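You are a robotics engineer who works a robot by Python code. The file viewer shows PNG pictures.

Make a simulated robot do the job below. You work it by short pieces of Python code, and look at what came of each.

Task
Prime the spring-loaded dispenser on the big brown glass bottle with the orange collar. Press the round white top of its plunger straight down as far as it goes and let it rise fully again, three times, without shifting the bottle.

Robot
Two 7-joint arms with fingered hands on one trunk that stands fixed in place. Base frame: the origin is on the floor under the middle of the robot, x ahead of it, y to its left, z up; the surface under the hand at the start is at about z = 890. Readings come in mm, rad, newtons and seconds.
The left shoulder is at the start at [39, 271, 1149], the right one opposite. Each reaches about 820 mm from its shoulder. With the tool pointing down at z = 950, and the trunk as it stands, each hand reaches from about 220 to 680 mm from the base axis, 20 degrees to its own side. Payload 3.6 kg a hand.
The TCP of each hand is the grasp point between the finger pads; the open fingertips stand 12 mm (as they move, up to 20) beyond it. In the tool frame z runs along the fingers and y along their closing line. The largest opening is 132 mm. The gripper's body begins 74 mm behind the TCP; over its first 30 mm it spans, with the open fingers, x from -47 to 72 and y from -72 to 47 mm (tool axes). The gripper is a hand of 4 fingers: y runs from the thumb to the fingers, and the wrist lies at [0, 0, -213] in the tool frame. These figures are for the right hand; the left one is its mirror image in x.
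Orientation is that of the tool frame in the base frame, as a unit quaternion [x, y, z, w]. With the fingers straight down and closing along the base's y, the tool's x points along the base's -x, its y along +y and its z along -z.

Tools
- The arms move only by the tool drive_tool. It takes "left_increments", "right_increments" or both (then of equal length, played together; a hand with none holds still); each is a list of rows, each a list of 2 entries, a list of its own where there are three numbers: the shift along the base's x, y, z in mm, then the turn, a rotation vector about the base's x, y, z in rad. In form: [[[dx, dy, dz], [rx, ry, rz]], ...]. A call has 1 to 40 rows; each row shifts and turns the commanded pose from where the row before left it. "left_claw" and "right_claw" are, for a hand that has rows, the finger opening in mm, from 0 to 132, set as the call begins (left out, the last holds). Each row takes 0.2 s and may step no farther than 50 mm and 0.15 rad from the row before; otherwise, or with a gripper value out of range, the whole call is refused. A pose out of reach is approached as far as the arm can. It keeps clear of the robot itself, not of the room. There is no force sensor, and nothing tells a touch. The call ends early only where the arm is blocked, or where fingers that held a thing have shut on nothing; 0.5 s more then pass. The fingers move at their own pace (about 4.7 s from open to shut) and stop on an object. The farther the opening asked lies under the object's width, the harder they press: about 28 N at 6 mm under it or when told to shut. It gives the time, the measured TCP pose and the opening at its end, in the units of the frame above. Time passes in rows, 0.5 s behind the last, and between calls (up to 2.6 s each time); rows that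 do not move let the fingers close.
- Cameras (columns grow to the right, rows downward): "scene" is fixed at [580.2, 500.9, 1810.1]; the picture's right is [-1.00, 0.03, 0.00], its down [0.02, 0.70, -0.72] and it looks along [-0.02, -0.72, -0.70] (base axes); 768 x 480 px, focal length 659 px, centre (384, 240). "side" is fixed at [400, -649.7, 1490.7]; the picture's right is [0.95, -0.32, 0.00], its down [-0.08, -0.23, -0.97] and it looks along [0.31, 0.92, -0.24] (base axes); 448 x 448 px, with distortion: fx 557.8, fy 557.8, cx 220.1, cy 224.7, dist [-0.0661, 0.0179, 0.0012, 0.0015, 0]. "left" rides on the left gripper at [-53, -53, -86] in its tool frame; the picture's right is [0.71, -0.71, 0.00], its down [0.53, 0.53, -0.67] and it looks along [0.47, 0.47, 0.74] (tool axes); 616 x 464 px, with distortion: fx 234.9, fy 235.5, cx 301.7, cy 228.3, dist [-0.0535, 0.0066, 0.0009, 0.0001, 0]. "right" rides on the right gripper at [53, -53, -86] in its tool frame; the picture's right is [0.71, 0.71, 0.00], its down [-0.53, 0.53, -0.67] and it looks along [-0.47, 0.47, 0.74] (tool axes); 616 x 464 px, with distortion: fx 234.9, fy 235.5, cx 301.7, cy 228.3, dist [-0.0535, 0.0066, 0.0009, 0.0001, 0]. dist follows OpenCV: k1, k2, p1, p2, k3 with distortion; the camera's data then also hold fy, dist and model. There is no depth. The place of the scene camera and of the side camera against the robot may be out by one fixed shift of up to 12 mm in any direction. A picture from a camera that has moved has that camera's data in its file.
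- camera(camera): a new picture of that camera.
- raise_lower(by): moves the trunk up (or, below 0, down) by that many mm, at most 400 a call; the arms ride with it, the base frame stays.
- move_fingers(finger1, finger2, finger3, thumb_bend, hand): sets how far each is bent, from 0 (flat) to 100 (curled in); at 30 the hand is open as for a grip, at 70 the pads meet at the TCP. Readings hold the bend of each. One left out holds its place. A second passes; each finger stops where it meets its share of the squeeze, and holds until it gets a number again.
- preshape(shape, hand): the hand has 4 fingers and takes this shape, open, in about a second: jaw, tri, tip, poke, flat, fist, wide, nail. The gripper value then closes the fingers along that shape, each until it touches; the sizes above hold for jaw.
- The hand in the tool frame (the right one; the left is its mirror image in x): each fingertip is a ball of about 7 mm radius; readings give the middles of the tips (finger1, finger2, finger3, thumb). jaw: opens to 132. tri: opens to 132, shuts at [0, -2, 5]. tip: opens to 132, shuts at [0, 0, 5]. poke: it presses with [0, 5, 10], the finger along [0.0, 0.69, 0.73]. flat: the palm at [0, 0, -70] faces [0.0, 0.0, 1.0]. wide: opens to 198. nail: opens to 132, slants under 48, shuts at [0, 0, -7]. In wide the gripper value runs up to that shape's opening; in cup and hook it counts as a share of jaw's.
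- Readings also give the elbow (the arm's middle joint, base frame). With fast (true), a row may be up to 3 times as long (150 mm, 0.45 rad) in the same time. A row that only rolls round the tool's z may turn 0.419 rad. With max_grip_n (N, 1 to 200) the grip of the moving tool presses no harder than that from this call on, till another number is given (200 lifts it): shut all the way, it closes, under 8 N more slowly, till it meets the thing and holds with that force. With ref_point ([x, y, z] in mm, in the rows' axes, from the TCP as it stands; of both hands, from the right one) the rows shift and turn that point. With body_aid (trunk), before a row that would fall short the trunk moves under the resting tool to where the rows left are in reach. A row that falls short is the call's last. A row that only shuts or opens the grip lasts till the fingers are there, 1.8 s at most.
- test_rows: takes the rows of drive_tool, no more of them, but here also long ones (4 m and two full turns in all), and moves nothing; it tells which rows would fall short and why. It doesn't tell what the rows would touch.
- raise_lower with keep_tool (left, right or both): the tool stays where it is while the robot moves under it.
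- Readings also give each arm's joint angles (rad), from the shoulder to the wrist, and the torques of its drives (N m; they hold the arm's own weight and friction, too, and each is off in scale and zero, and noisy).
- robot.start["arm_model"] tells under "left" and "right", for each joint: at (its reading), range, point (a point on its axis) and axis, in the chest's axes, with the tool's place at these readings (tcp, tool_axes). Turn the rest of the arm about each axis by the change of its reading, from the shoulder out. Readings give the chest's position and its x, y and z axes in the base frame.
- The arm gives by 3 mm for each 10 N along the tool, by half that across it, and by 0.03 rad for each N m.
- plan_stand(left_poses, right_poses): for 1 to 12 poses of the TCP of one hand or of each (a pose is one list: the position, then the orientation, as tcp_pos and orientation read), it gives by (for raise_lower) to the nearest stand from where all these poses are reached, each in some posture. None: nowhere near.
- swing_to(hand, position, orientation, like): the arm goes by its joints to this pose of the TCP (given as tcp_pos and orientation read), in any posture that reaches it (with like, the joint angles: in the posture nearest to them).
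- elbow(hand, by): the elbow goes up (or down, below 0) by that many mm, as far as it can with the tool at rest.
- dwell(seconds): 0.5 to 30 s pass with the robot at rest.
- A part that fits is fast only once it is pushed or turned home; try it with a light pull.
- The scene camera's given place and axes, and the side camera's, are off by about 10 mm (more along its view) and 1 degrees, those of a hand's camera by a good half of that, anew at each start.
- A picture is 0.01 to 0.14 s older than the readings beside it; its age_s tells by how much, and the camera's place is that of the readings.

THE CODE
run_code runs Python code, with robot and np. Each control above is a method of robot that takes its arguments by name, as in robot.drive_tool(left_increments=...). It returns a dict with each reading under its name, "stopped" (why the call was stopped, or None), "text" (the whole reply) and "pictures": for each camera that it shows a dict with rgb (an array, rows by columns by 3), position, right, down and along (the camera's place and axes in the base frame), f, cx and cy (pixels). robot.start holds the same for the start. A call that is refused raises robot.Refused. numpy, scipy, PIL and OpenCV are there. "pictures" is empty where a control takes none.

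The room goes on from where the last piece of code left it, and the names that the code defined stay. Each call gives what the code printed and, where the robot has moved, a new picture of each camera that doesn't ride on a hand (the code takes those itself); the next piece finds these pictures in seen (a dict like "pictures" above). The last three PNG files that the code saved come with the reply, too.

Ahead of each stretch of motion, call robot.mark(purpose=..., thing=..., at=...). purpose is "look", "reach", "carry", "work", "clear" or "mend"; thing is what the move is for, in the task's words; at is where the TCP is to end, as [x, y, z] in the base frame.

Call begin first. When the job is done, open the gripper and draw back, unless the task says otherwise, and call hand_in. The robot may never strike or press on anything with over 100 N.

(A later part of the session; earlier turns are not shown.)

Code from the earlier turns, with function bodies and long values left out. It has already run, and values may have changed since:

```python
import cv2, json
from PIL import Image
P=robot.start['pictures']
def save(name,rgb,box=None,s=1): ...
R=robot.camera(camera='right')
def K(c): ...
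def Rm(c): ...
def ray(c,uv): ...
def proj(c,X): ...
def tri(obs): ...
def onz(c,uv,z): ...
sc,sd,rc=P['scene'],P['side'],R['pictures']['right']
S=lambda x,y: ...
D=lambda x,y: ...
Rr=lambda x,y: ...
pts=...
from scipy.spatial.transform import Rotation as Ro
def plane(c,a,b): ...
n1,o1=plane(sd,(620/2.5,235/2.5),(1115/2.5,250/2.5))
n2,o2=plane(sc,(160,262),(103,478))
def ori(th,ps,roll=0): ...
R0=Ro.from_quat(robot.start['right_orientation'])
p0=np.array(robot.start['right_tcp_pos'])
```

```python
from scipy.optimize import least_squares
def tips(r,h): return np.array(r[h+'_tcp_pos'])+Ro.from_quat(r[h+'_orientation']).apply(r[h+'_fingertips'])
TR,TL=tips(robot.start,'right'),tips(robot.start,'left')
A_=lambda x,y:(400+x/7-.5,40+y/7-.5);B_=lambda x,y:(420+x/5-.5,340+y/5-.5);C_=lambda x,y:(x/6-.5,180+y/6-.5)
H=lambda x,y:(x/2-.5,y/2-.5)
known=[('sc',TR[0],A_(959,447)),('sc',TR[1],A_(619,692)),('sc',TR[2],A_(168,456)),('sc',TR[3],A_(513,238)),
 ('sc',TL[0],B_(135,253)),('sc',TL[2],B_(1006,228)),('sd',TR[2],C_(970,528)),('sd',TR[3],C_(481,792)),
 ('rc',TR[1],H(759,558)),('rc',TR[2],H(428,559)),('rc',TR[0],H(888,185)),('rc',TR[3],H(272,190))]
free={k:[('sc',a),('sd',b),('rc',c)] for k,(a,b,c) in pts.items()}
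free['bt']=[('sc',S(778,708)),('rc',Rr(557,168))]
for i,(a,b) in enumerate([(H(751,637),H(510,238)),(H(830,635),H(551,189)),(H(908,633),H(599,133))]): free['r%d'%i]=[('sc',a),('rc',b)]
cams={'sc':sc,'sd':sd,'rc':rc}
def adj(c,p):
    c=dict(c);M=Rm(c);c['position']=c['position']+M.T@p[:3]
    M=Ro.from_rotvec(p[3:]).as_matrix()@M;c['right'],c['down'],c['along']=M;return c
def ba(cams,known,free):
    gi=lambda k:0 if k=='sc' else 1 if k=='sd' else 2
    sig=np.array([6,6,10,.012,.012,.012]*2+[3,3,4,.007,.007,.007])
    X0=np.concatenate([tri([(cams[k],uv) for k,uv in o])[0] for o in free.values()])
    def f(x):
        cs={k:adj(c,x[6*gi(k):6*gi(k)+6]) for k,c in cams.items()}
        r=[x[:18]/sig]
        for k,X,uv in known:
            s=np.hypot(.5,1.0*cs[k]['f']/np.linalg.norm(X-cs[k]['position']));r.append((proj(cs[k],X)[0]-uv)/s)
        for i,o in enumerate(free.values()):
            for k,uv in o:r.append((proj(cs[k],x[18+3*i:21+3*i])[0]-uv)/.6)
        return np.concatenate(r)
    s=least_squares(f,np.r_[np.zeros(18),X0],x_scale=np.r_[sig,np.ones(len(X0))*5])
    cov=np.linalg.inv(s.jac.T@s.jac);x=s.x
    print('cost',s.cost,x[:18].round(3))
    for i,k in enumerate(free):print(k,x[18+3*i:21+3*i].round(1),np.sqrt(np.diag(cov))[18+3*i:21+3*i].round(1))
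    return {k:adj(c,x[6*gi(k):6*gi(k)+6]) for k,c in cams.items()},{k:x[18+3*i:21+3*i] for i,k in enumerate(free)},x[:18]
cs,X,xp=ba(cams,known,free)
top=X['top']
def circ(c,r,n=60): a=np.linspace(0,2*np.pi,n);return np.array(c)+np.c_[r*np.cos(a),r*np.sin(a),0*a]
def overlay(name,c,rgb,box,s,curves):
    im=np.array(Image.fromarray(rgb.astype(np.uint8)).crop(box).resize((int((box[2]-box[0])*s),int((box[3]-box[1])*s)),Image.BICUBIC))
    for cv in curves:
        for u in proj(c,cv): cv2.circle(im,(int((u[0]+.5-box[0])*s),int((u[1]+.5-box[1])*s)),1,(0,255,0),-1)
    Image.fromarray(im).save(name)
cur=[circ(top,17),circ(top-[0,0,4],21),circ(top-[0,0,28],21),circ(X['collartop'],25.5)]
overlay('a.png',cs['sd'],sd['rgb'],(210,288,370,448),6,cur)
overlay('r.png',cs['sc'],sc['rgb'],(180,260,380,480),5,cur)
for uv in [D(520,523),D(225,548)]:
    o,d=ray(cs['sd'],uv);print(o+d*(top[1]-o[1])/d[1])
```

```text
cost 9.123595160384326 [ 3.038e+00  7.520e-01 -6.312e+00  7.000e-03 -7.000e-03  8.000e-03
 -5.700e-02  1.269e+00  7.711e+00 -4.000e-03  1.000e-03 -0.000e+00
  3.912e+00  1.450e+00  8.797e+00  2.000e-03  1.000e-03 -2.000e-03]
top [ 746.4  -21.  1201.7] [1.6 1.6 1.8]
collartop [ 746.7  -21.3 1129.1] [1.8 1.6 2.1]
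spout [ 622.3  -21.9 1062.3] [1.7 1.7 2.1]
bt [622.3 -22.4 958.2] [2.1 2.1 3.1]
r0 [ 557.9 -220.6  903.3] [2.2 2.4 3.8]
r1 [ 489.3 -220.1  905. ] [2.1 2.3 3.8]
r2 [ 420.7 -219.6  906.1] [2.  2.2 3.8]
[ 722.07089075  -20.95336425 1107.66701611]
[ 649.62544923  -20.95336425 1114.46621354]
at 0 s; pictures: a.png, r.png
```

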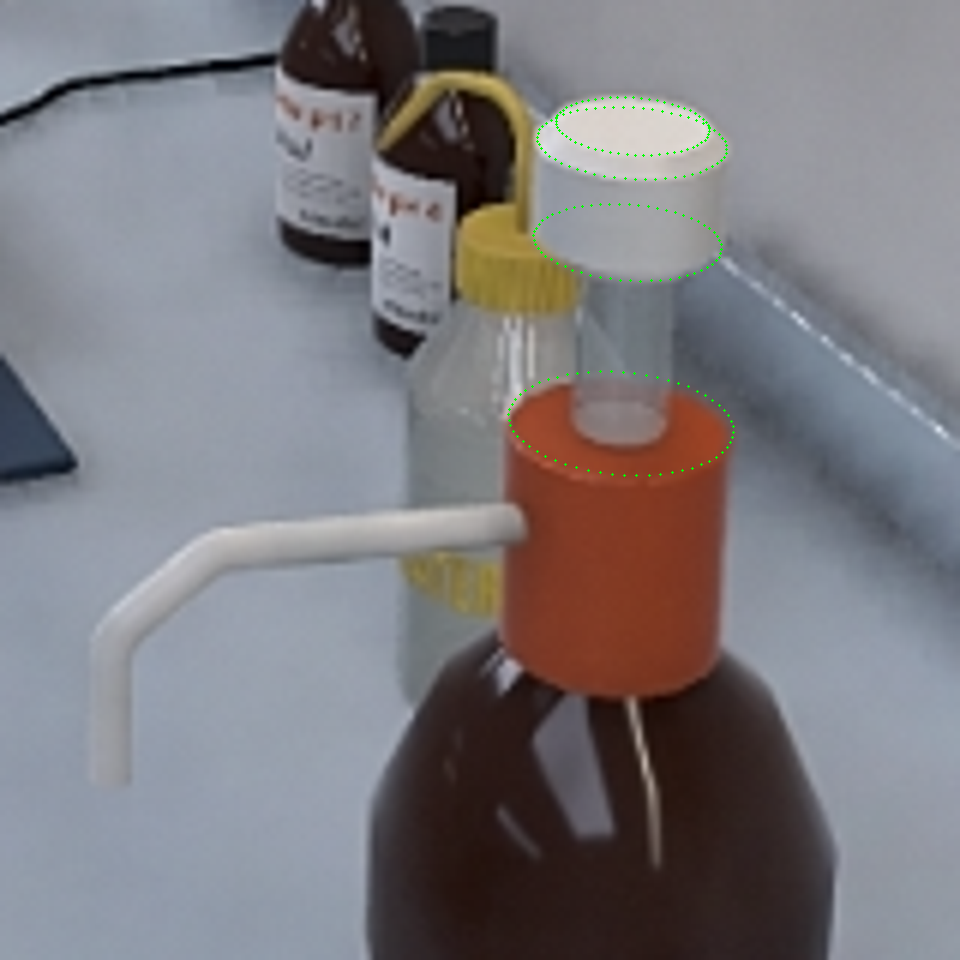

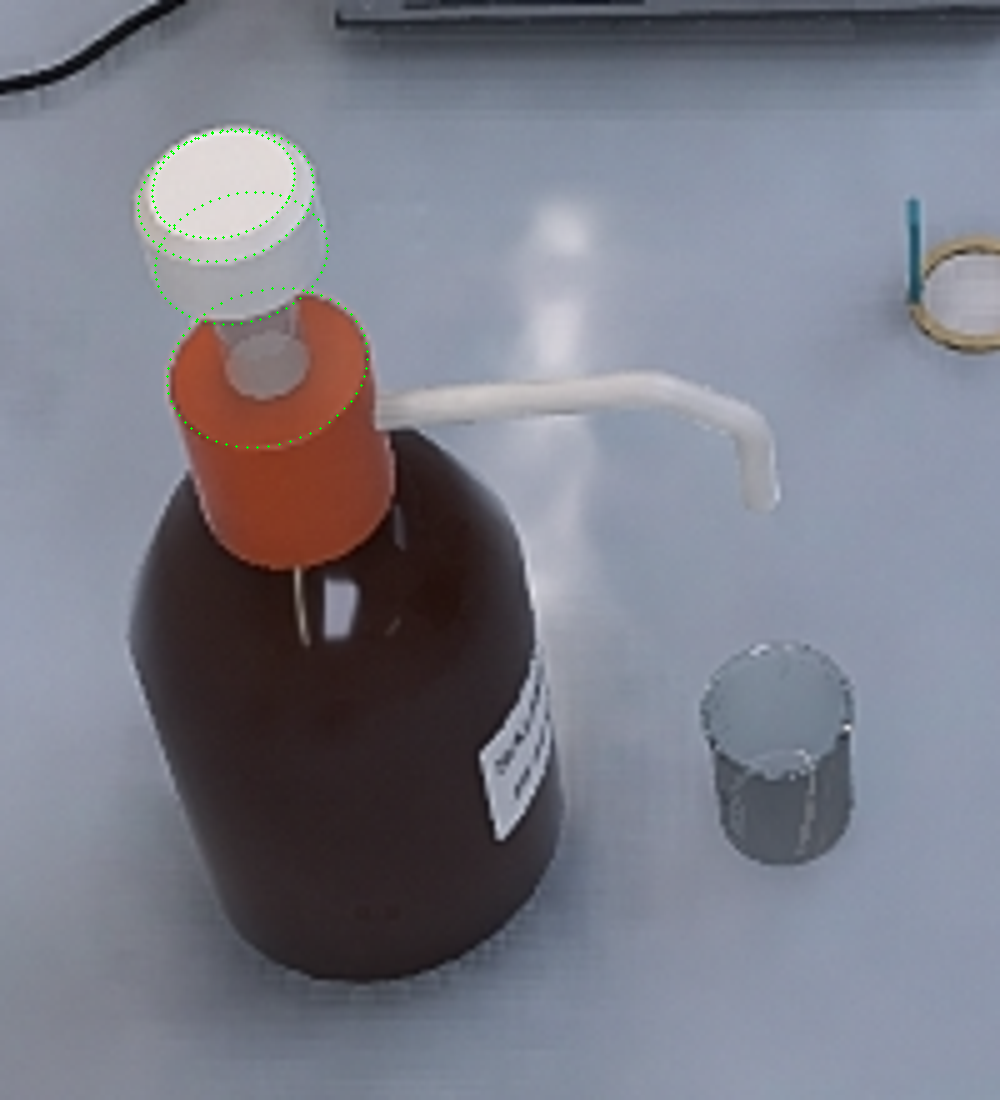

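```python
robot.mark(purpose='reach',thing='round white top of the plunger',at=[742,-23,1225])
r=robot.preshape(shape='poke',hand='right');print(r['text'])
c=robot.camera(camera='right')['pictures']['right'];save('r.png',c['rgb'],None,2)
c=robot.camera(camera='side')['pictures']['side'];save('s.png',c['rgb'],(0,120,200,340),5)
c=robot.camera(camera='scene')['pictures']['scene'];save('a.png',c['rgb'],(400,20,560,160),7)
```

```text
clock: 1.6
left_tcp_pos: [437.1, 207.8, 1349.2]
left_orientation: [-0.001, 1.0, 0.0, 0.0]
left_width: 131.8
left_shape: jaw
left_bend: [30.0, 30.0, 30.0, 30.0]
left_fingertips: [[-73.9, 0.0, 5.0], [-0.5, 73.4, 5.5], [72.7, 0.1, 5.1], [0.2, -73.6, 4.9]]
left_joint angles: [2.676, 0.703, -2.316, 0.785, -0.436, 2.014, -1.168]
left_joint torques: [10.35, 1.2, 1.61, -3.65, 0.09, 0.04, 0.01]
left_elbow: [200.9, 292.8, 1416.0]
right_tcp_pos: [424.1, -214.2, 1349.3]
right_orientation: [0.0, 1.0, 0.0, 0.0]
right_width: 0.1
right_shape: poke
right_bend: [77.0, 76.0, 77.0, 94.0]
right_fingertips: [[18.2, 0.0, -25.1], [0.4, 18.2, -23.7], [-18.6, 0.4, -25.0], [0.2, 3.4, 3.9]]
right_joint angles: [2.679, 0.785, -2.187, 0.887, -0.524, 2.011, 2.054]
right_joint torques: [9.75, 0.4, 2.34, -2.25, -0.03, 0.01, 0.13]
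right_elbow: [194.4, -312.9, 1418.4]
trunk travel left (down, up): [-389.0, 286.0]
chest position: [9.8, -1.0, 1111.2]
chest axes: [[0.9991, -0.0001, -0.0433], [0.0001, 1.0, 0.0], [0.0433, 0.0, 0.9991]]
at 2 s; pictures: scene, side, r.png, s.png, a.png
```

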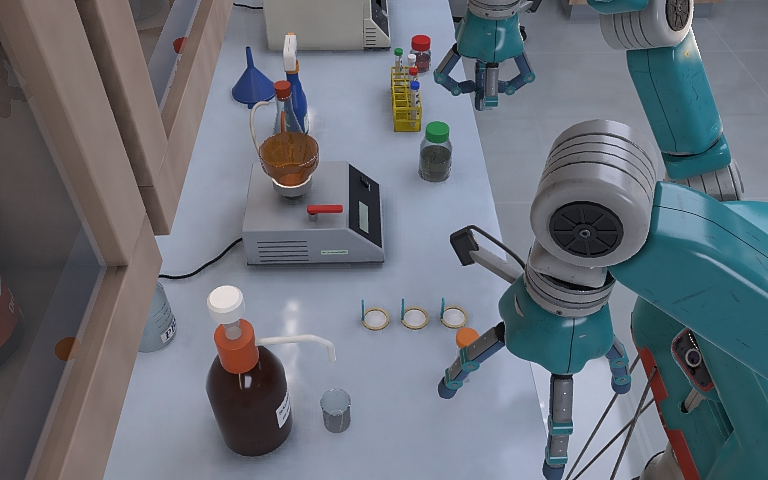

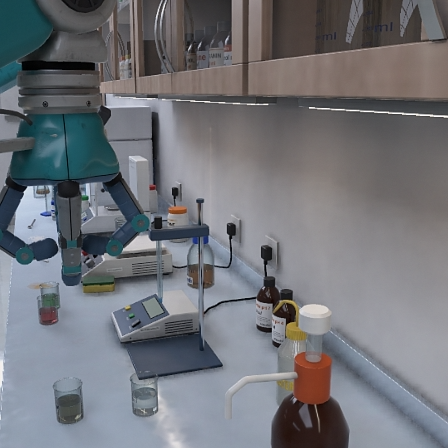

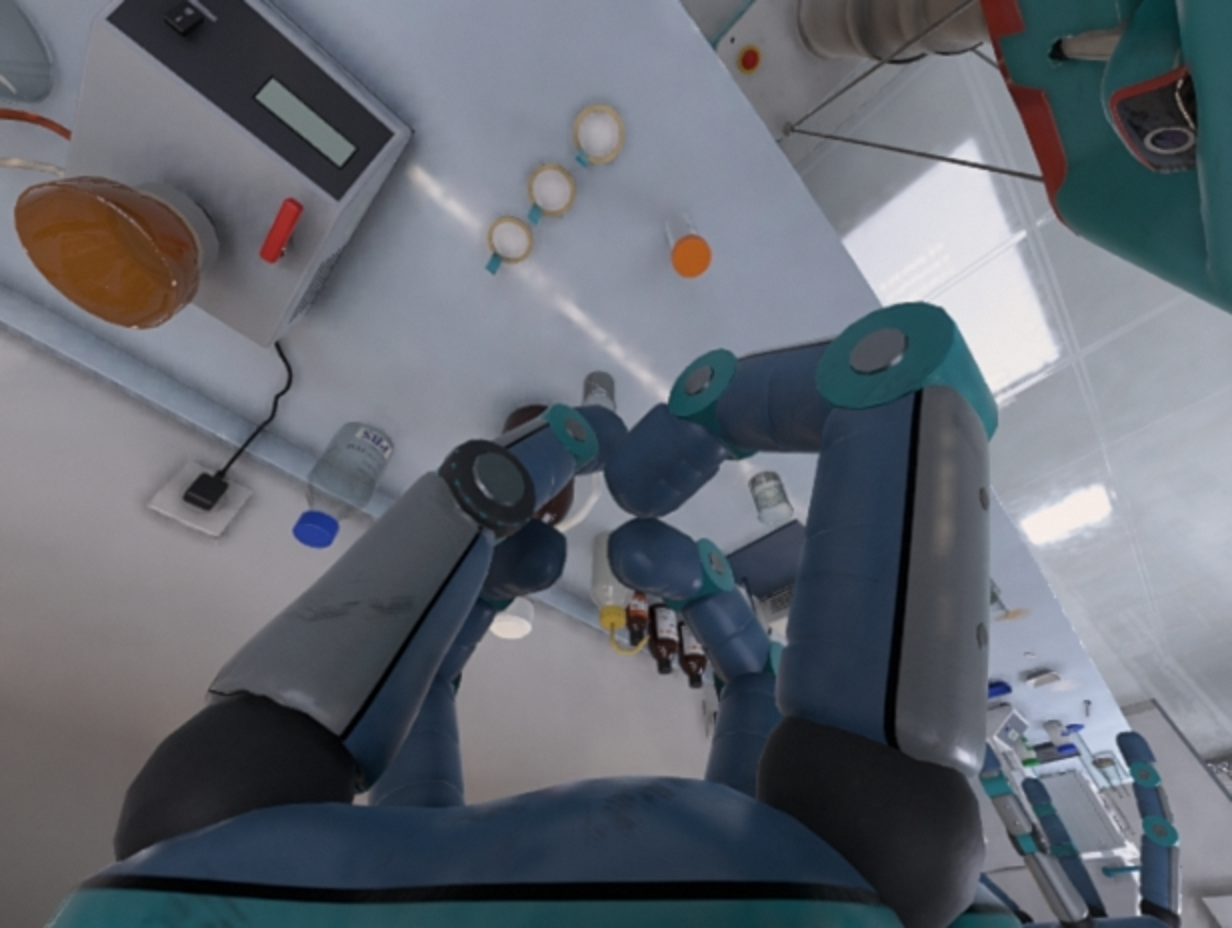

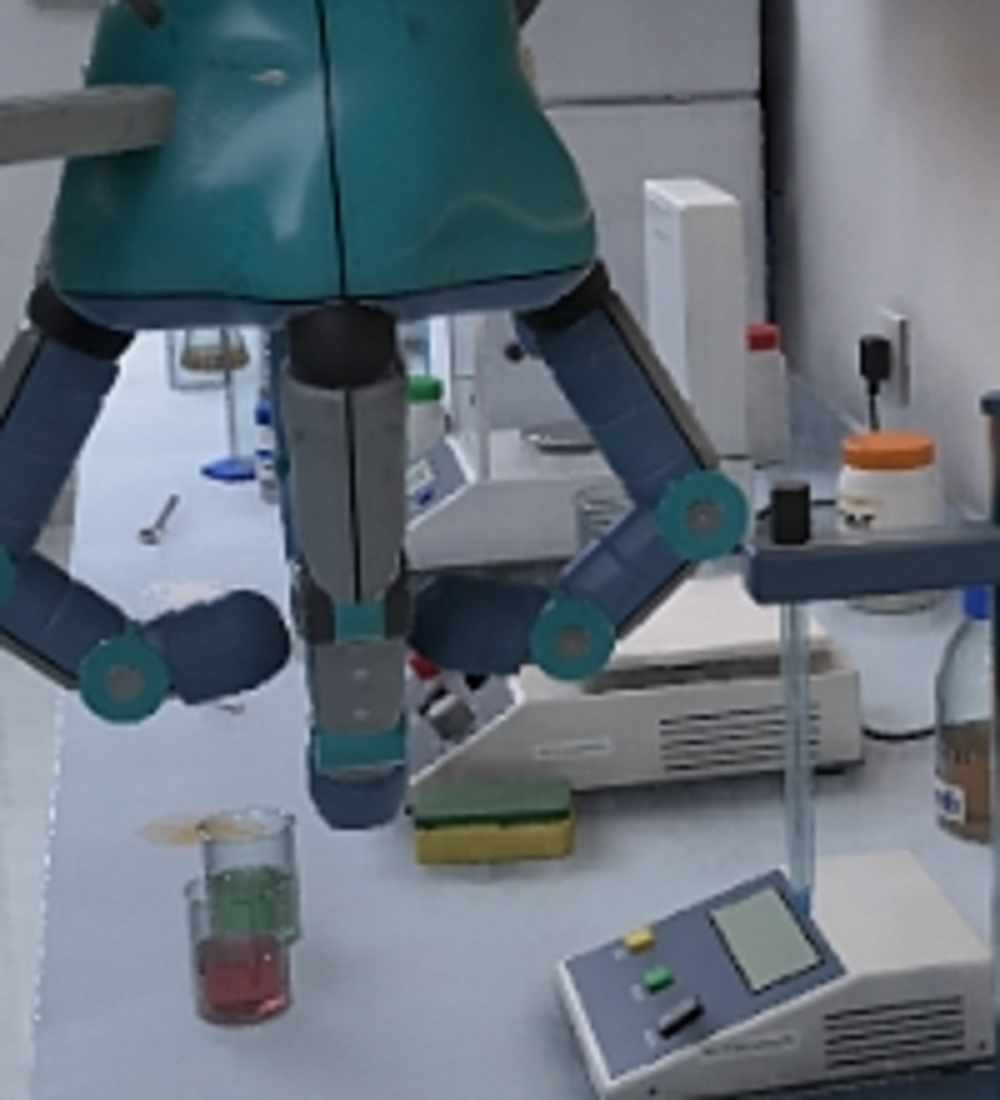

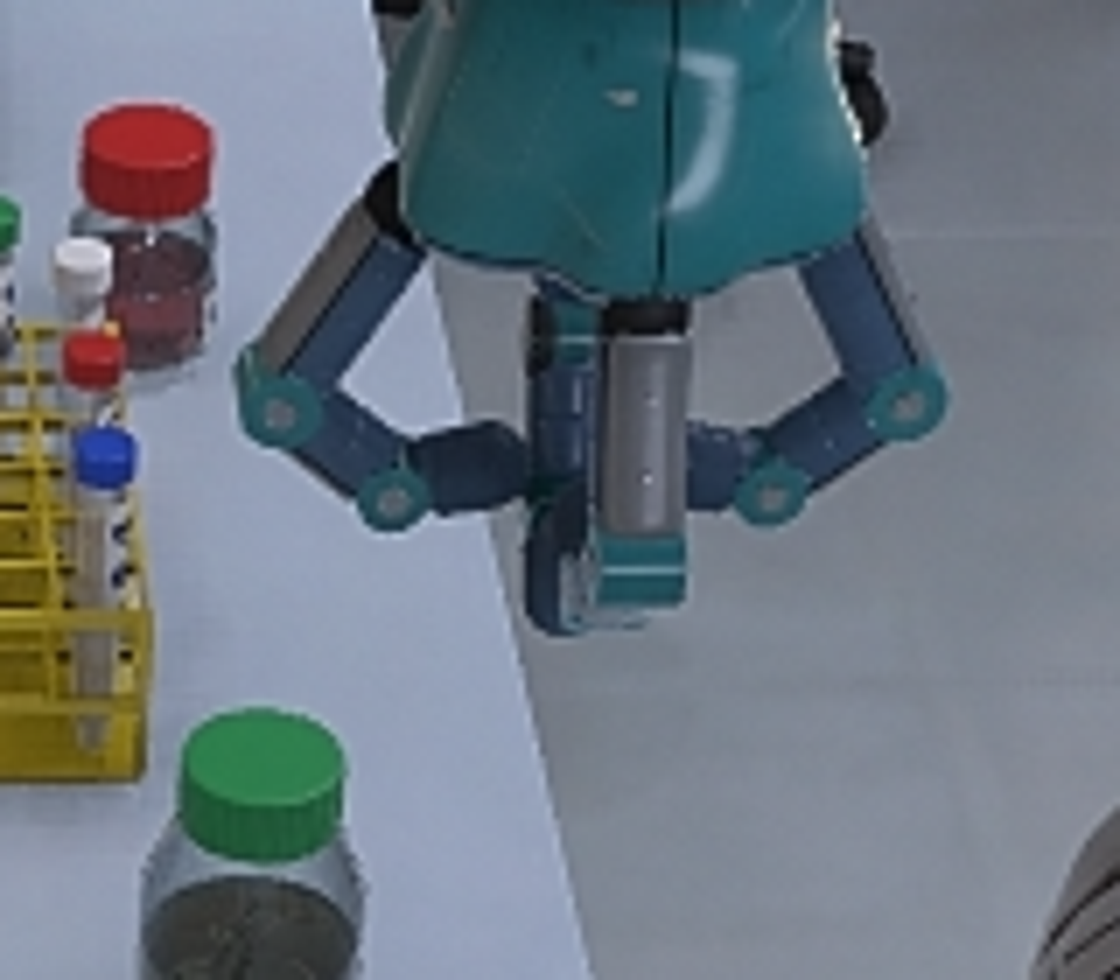

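```python
def prof(n,a=3,b=4):
    w=np.minimum(np.minimum((np.arange(n)+1)/(a+.5),(n-np.arange(n))/(b+.5)),1);return w/w.sum()
Rg=ori(29,20)
tipoff=Rg.apply([0.2,3.4,3.9]);print(tipoff)
dirh=np.array([np.cos(np.radians(20)),np.sin(np.radians(20)),0])
hover=top-tipoff-1.5*dirh+[0,0,7.5+22]
rv=(Rg*R0.inv()).as_rotvec();print(hover,np.linalg.norm(rv))
wp=prof(21,4,6);wr=np.r_[prof(19,2,3),0,0]
rows=[[list((hover-p0)*a),list(rv*b)] for a,b in zip(wp,wr)]
print(max(np.linalg.norm(x[1]) for x in rows))
t=robot.test_rows(right_increments=rows+[[[0,0,-40],[0,0,0]]]*2);print(t['text'])
def show(r):
    print(r['stopped'],{k:r[k] for k in r if k.startswith('right') or k in('clock','chest position')})
def snap():
    o={k:robot.camera(camera=k)['pictures'][k] for k in('side','scene','right')}
    save('s.png',o['side']['rgb'],(210,250,370,448),5);save('a.png',o['scene']['rgb'],(180,240,380,480),4);save('r.png',o['right']['rgb'],None,2);return o
if t['text'].startswith('every row'):
    robot.mark(purpose='reach',thing='round white top of the plunger',at=list(hover))
    rh=robot.drive_tool(right_increments=rows);show(rh);cmd=hover.copy();oh=snap();print(tips(rh,'right'))
```

```text
[ 1.72476652  0.41492812 -4.86446452]
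[ 743.28447967  -21.88132259 1236.11103815] 2.1077405039547443
0.12461303655137844
every row is in reach
right fingertips at the last pose, as now bent (base frame): [[727.0, -46.0, 1169.0], [713.0, -31.0, 1153.0], [715.0, -12.0, 1169.0], [743.0, -20.0, 1152.0]]
None {'clock': 7.0, 'right_tcp_pos': [740.1, -20.2, 1237.2], 'right_orientation': [0.705, -0.496, 0.29, -0.416], 'right_width': 0.1, 'right_shape': 'poke', 'right_bend': [77.0, 77.0, 77.0, 91.0], 'right_fingertips': [[19.6, 0.9, -27.3], [0.3, 18.8, -26.7], [-19.5, 0.4, -27.1], [0.2, -0.2, 4.4]], 'right_joint angles': [2.14, 0.405, -1.841, 0.649, -1.197, 0.682, 0.424], 'right_joint torques': [15.94, 5.9, 3.03, -2.1, -0.19, -0.51, 0.11], 'right_elbow': [323.2, -231.6, 1285.8], "right joints allow a turn about the tool's z of": [2.793, -3.316], 'chest position': [10.0, -1.0, 1110.9]}
[[ 723.92531281  -46.9365486  1249.60147021]
 [ 709.66010976  -31.50665699 1233.73696812]
 [ 711.02857637  -10.02399387 1250.08880241]
 [ 743.87378236  -19.04087375 1235.23658639]]
at 7 s; pictures: scene, side, s.png, a.png, r.png
```

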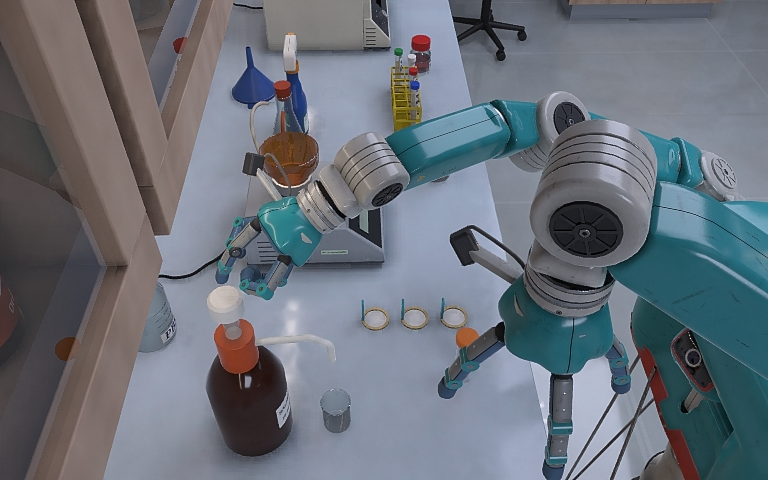

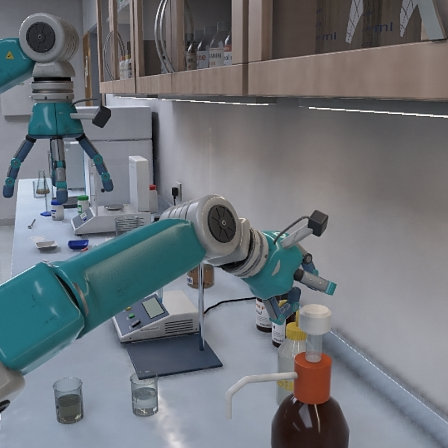

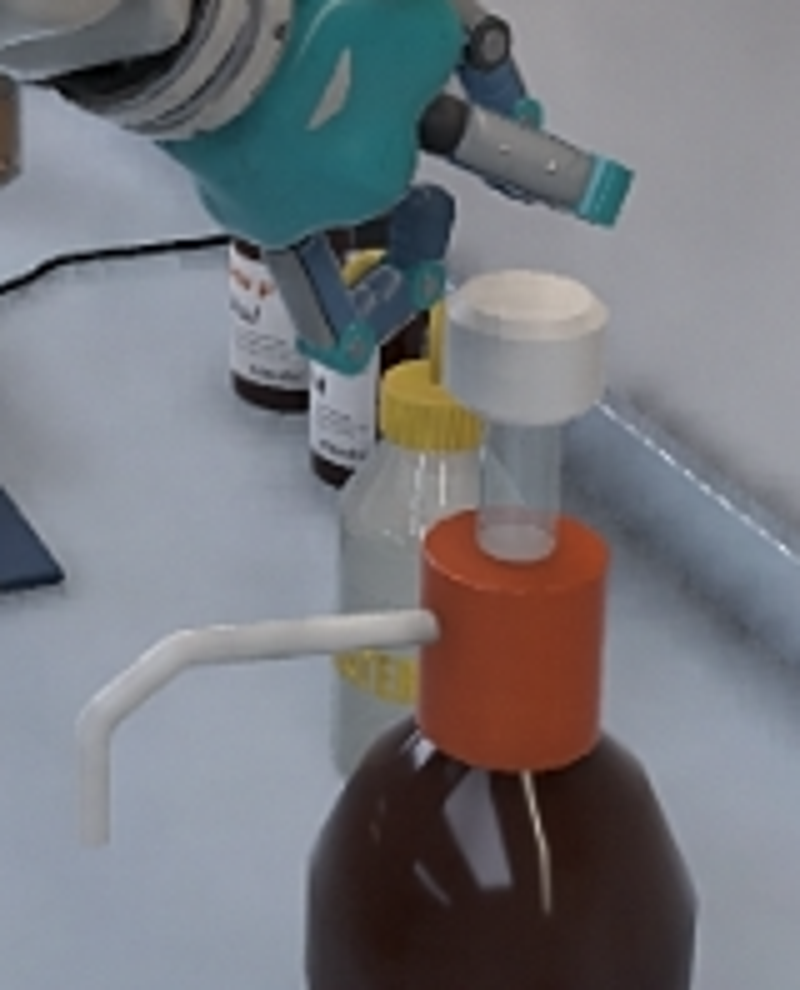

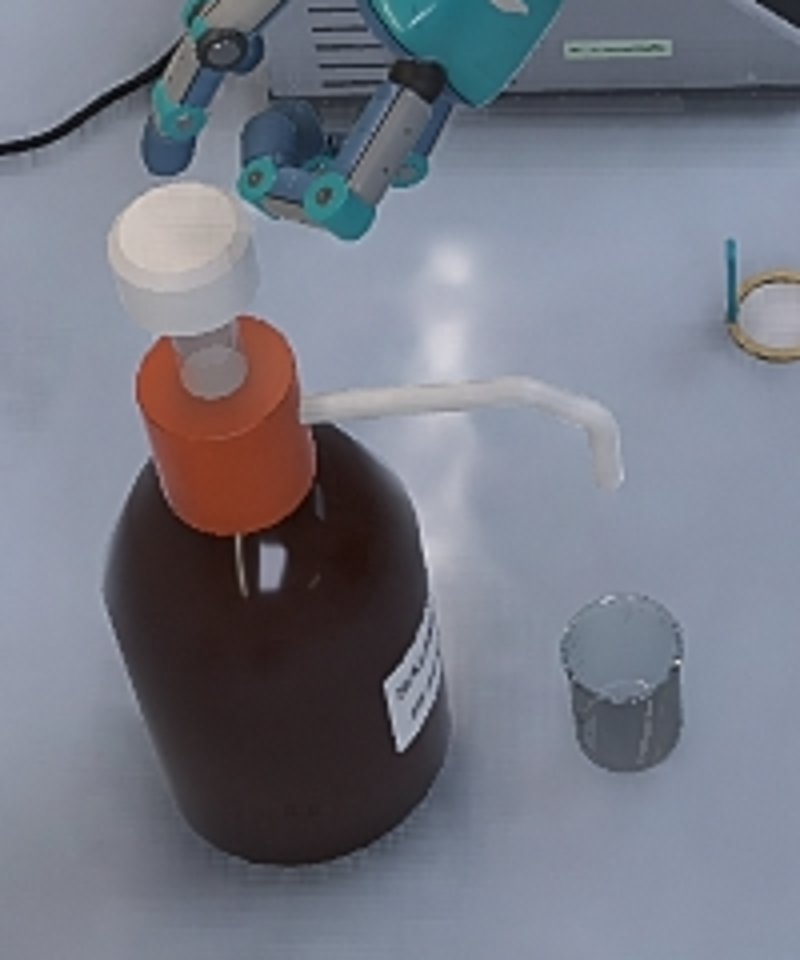

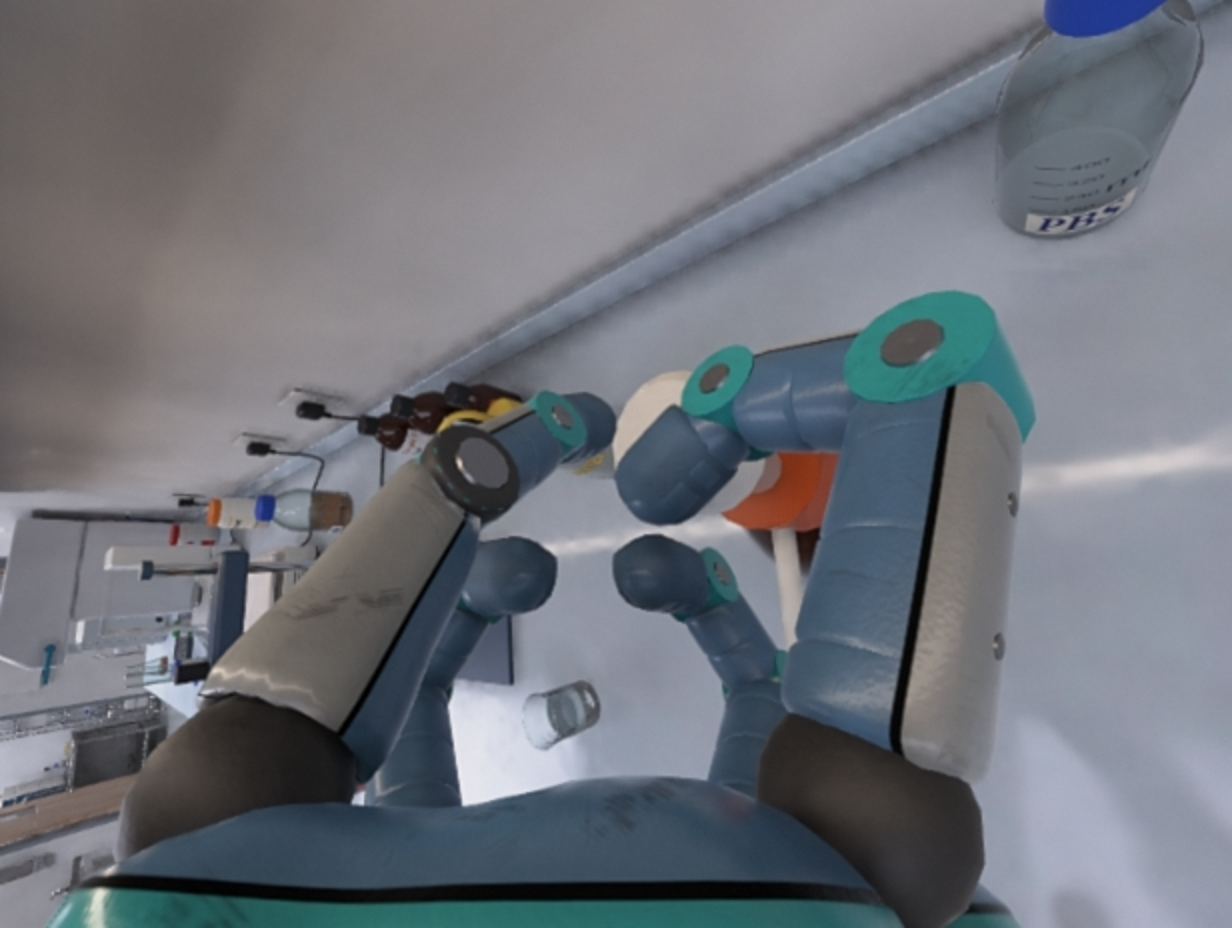

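```python
T=tips(rh,'right')
def sph(c,X,r):
    d=X-c['position'];d/=np.linalg.norm(d);u=np.cross(d,[0,0,1]);u/=np.linalg.norm(u);v=np.cross(d,u);a=np.linspace(0,2*np.pi,40)[:,None];return X+r*(np.cos(a)*u+np.sin(a)*v)
rc2=adj(oh['right'],xp[12:18])
print({a:b for a,b in oh['right'].items() if a!='rgb'}, np.array(rh['right_tcp_pos'])+Ro.from_quat(rh['right_orientation']).apply(R0.inv().apply(rc['position']-p0)))
overlay('s.png',cs['sd'],oh['side']['rgb'],(250,250,350,380),8,cur+[sph(cs['sd'],t,7.5) for t in T])
overlay('a.png',cs['sc'],oh['scene']['rgb'],(190,240,290,370),8,cur+[sph(cs['sc'],t,7.5) for t in T])
overlay('r.png',rc2,oh['right']['rgb'],(230,150,450,330),5,cur+[sph(rc2,t,7.5) for t in T])
print((Ro.from_quat(rh['right_orientation'])*Rg.inv()).as_rotvec())
am=robot.start['arm_model']['right']
def fk(r):
    q=np.array(r['right_joint angles']);pt=np.array(am['point']+[am['tcp']],float);ax=np.array(am['axis'],float)
    for i in range(7):
        Q=Ro.from_rotvec(ax[i]*(q[i]-am['at'][i]));pt[i+1:]=pt[i]+Q.apply(pt[i+1:]-pt[i])
        if i<6: ax[i+1:]=Q.apply(ax[i+1:])
    C=np.array(r['chest axes']);return pt@C+r['chest position'],ax@C
def Jz(r):
    pt,ax=fk(r);return np.cross(ax,pt[7]-pt[:7])/1000
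print(fk(rh)[0].round(1));print(Jz(rh).round(3))
```

```text
{'position': array([ 714.1,  -89.4, 1324.8]), 'right': array([-0.0826, -0.7788, -0.6218]), 'down': array([-0.9686,  0.2095, -0.1337]), 'along': array([ 0.2345,  0.5913, -0.7717]), 'f': 234.9, 'cx': 301.7, 'cy': 228.3, 'fy': 235.5, 'dist': array([-0.0535,  0.0066,  0.0009,  0.0001,  0.    ]), 'model': 'radial', 'age_s': 0.113} [ 711.49565106  -87.46069804 1325.52055095]
[ 0.0031619   0.00234289 -0.00225268]
[[  29.  -215.6 1111.6]
 [  47.3 -274.5 1140.4]
 [ 127.7 -269.  1187.8]
 [ 321.7 -231.  1285.1]
 [ 406.8 -197.6 1316.5]
 [ 565.8  -86.1 1341.6]
 [ 611.1  -69.5 1315. ]
 [ 740.8  -22.1 1238.6]]
[[-0.178  0.209  0.682]
 [ 0.184 -0.623  0.3  ]
 [-0.122  0.267  0.177]
 [-0.176  0.285 -0.306]
 [-0.067  0.106 -0.048]
 [-0.059 -0.114 -0.17 ]
 [ 0.     0.     0.   ]]
at 7 s; pictures: s.png, a.png, r.png
```

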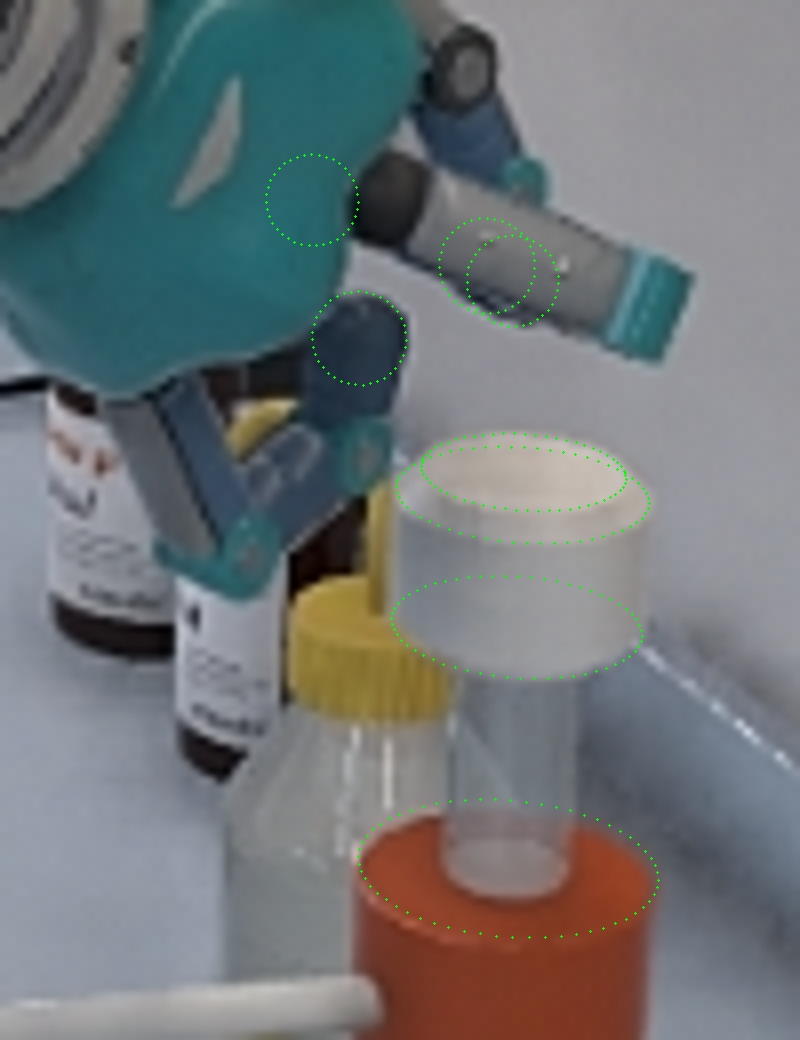

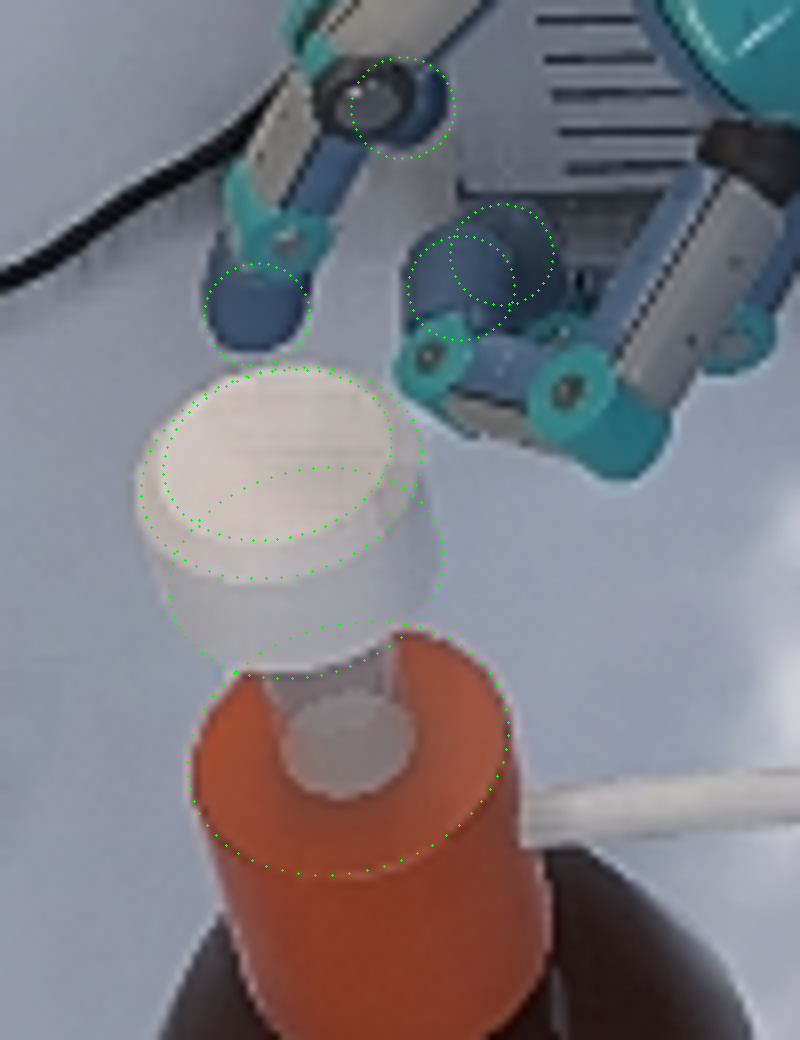

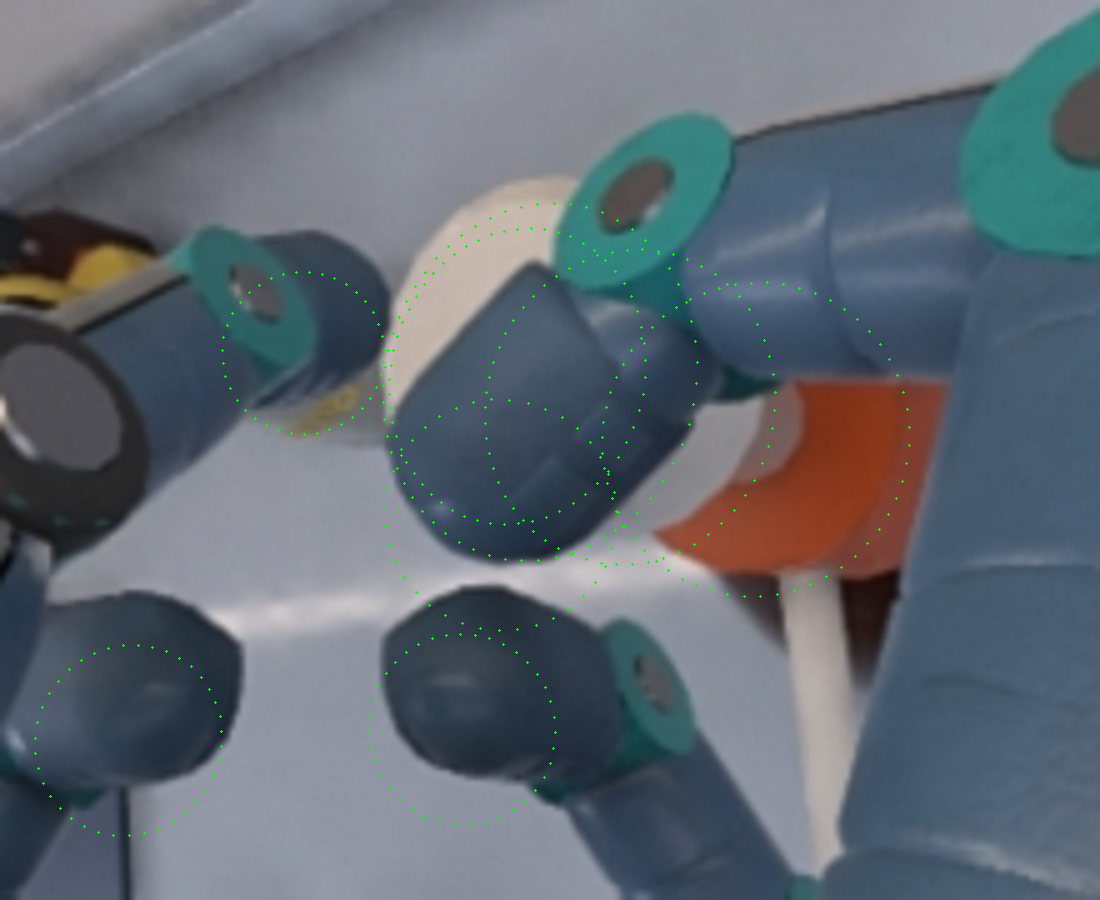

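```python
log=[]
def vmove(dz,n,a=2,b=3,dxy=(0,0)):
    global cmd
    d=np.array([dxy[0],dxy[1],dz],float)
    r=robot.drive_tool(right_increments=[[list(d*w),[0,0,0]] for w in prof(n,a,b)]);cmd=cmd+d
    dt=np.array(r['right_joint torques'])-rh['right_joint torques'];W=np.array([.3,.3,.6,.6,1,1,1])
    F=-np.linalg.lstsq(Jz(r)*W[:,None],dt*W,rcond=None)[0]
    show(r);print('cmd',cmd.round(1),'err',(r['right_tcp_pos']-cmd).round(1),'thumb',tips(r,'right')[3].round(1),'F',F.round(1),'Fz per joint',(-dt[:6]/Jz(r)[:6,2]).round(1))
    log.append((cmd.copy(),r));return r
def look(dz):
    o={k:robot.camera(camera=k)['pictures'][k] for k in('side','scene','right')}
    cv=[c-[0,0,dz] for c in cur[:3]]+[cur[3]]
    overlay('s.png',cs['sd'],o['side']['rgb'],(250,280,360,410),8,cv)
    overlay('a.png',cs['sc'],o['scene']['rgb'],(190,260,300,390),8,cv)
    save('r.png',o['right']['rgb'],(180,130,480,360),3.5);return o
robot.mark(purpose='work',thing='round white top of the plunger',at=[743,-22,1162])
r=vmove(-60,12,dxy=(0,-1));o1=look(1209.2-tips(r,'right')[3][2])
```

```text
None {'clock': 9.9, 'right_tcp_pos': [741.3, -23.2, 1179.4], 'right_orientation': [0.704, -0.495, 0.291, -0.418], 'right_width': 0.1, 'right_shape': 'poke', 'right_bend': [77.0, 77.0, 77.0, 90.0], 'right_fingertips': [[19.6, 0.9, -27.3], [0.3, 18.8, -26.7], [-19.5, 0.4, -27.1], [0.4, -0.9, 5.9]], 'right_joint angles': [2.129, 0.456, -1.97, 0.874, -1.325, 0.518, 0.67], 'right_joint torques': [12.22, 4.32, 2.27, -1.12, 0.1, 0.37, 0.04], 'right_elbow': [326.1, -245.0, 1284.6], "right joints allow a turn about the tool's z of": [2.793, -3.665], 'chest position': [9.4, -1.0, 1110.9]}
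cmd [ 743.3  -22.9 1176.1] err [-2.  -0.3  3.3] thumb [ 746.7  -21.7 1177.3] F [-0.7  0.2  4.6] Fz per joint [5.5 5.3 3.6 2.8 5.1 6. ]
at 10 s; pictures: scene, side, s.png, a.png, r.png
```

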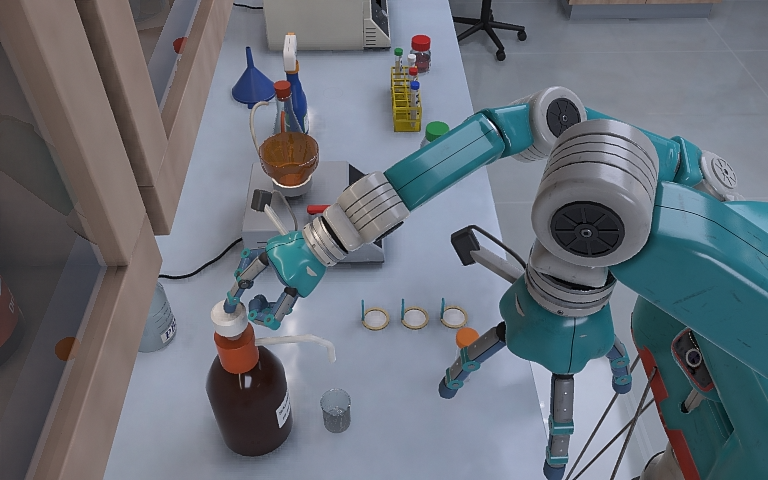

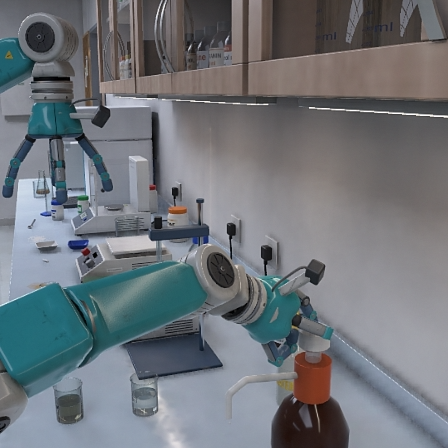

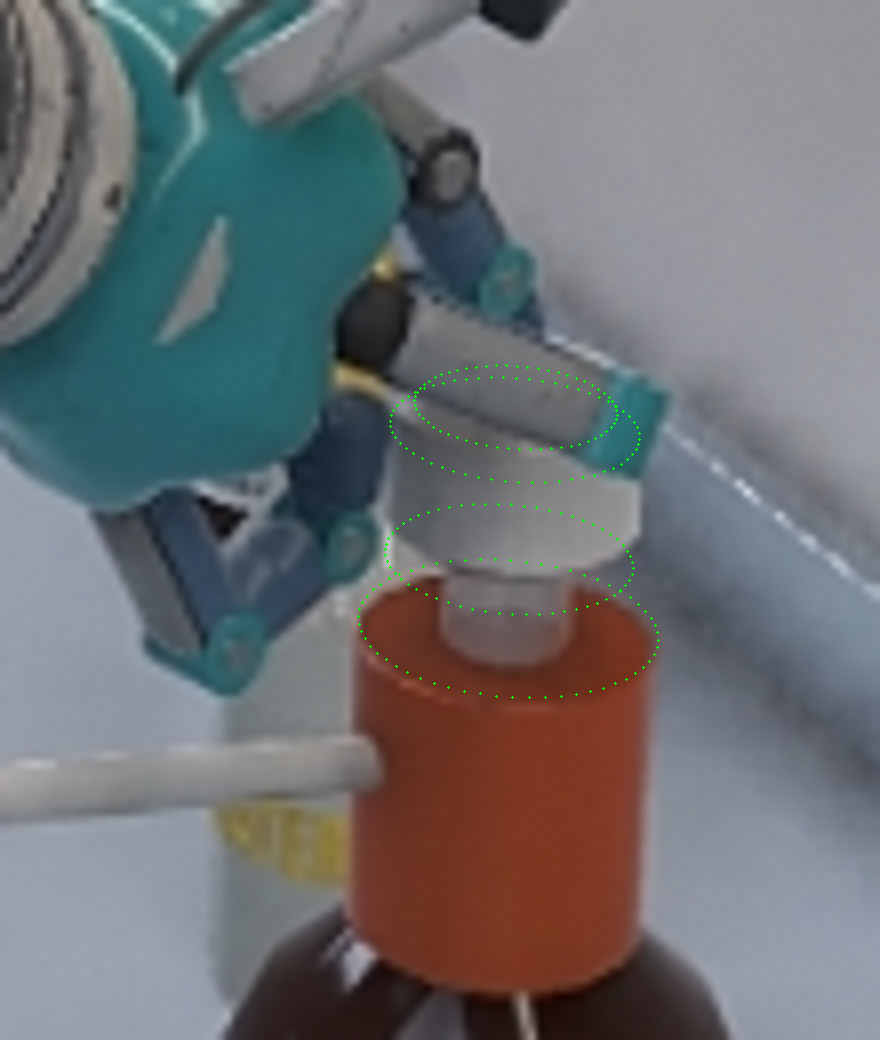

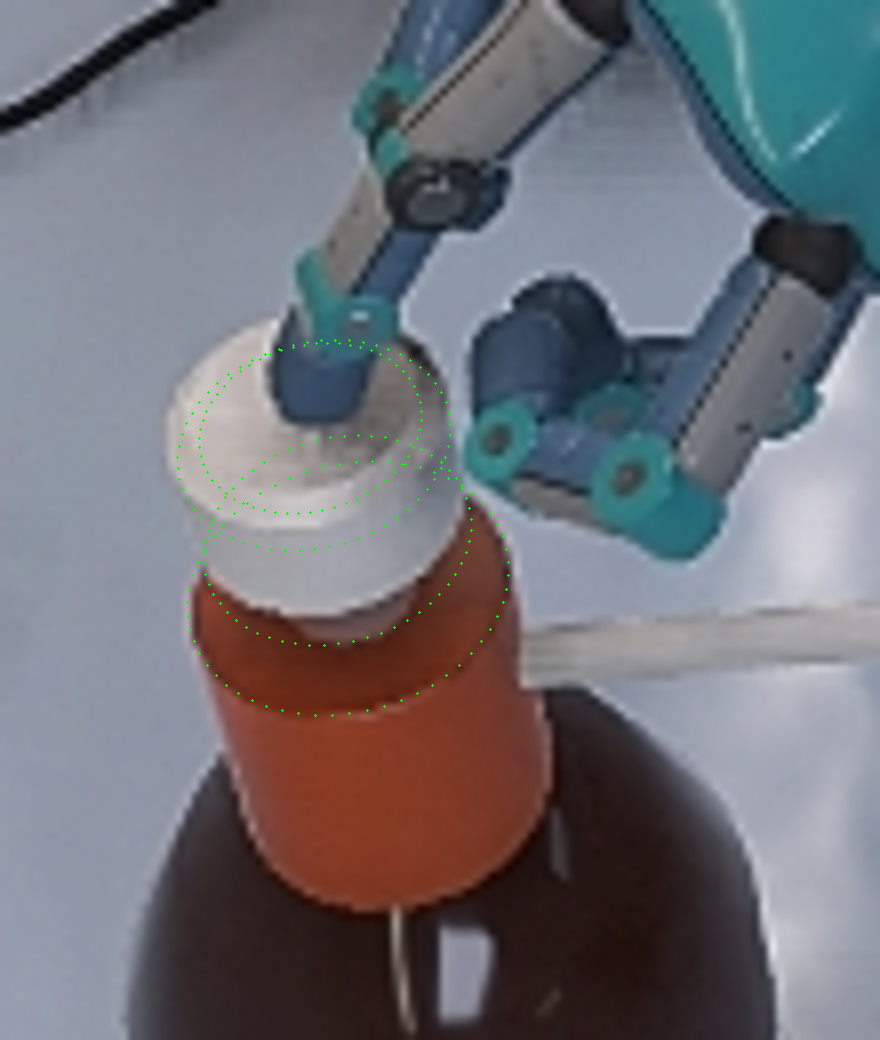

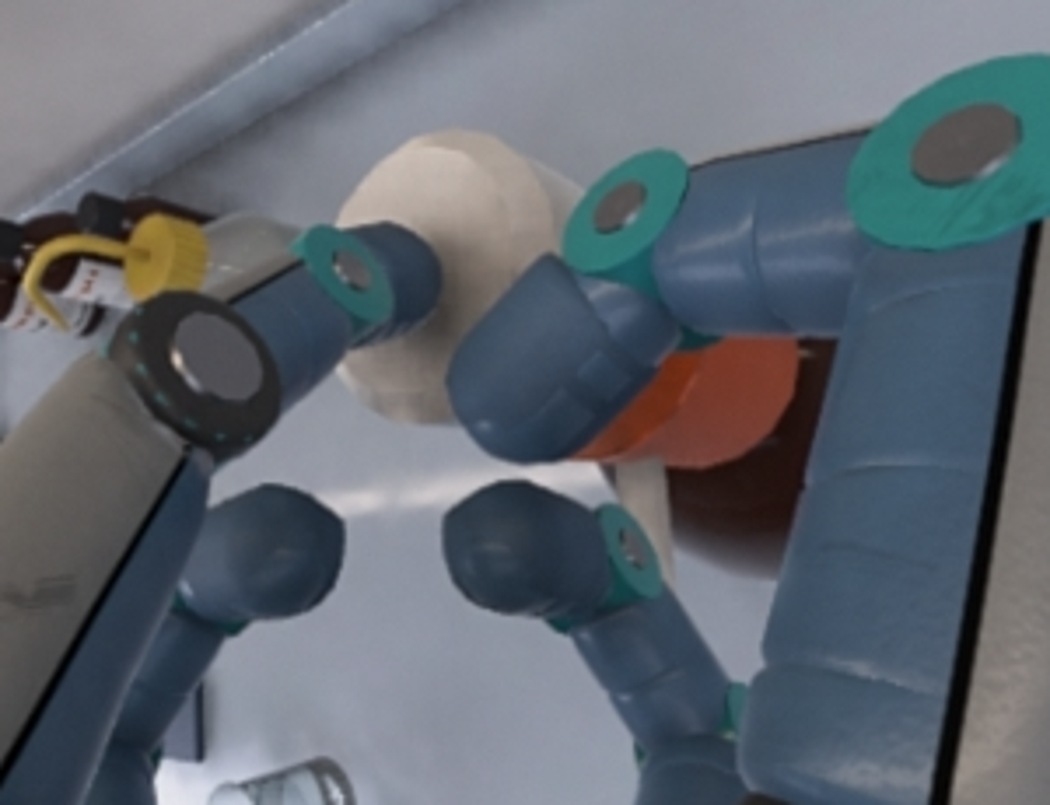

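```python
r=vmove(-14,5,1,2);o2=look(1209.2-7-tips(r,'right')[3][2])
```

```text
None {'clock': 12.6, 'right_tcp_pos': [739.8, -21.8, 1170.2], 'right_orientation': [0.703, -0.495, 0.293, -0.42], 'right_width': 0.1, 'right_shape': 'poke', 'right_bend': [77.0, 77.0, 77.0, 89.0], 'right_fingertips': [[19.6, 0.9, -27.3], [0.3, 18.8, -26.7], [-19.5, 0.4, -27.1], [0.4, -0.9, 5.9]], 'right_joint angles': [2.126, 0.454, -1.998, 0.897, -1.356, 0.485, 0.723], 'right_joint torques': [9.07, 1.97, 1.65, 1.47, 0.42, 0.97, 0.1], 'right_elbow': [326.8, -250.1, 1285.6], "right joints allow a turn about the tool's z of": [2.793, -3.665], 'chest position': [8.7, -0.6, 1112.5]}
cmd [ 743.3  -22.9 1162.1] err [-3.5  1.1  8.1] thumb [ 745.2  -20.3 1168.2] F [ 0.9 -0.7  9.8] Fz per joint [10.1 13.2  6.5 10.1 10.7 10.5]
at 13 s; pictures: scene, side, s.png, a.png, r.png
```

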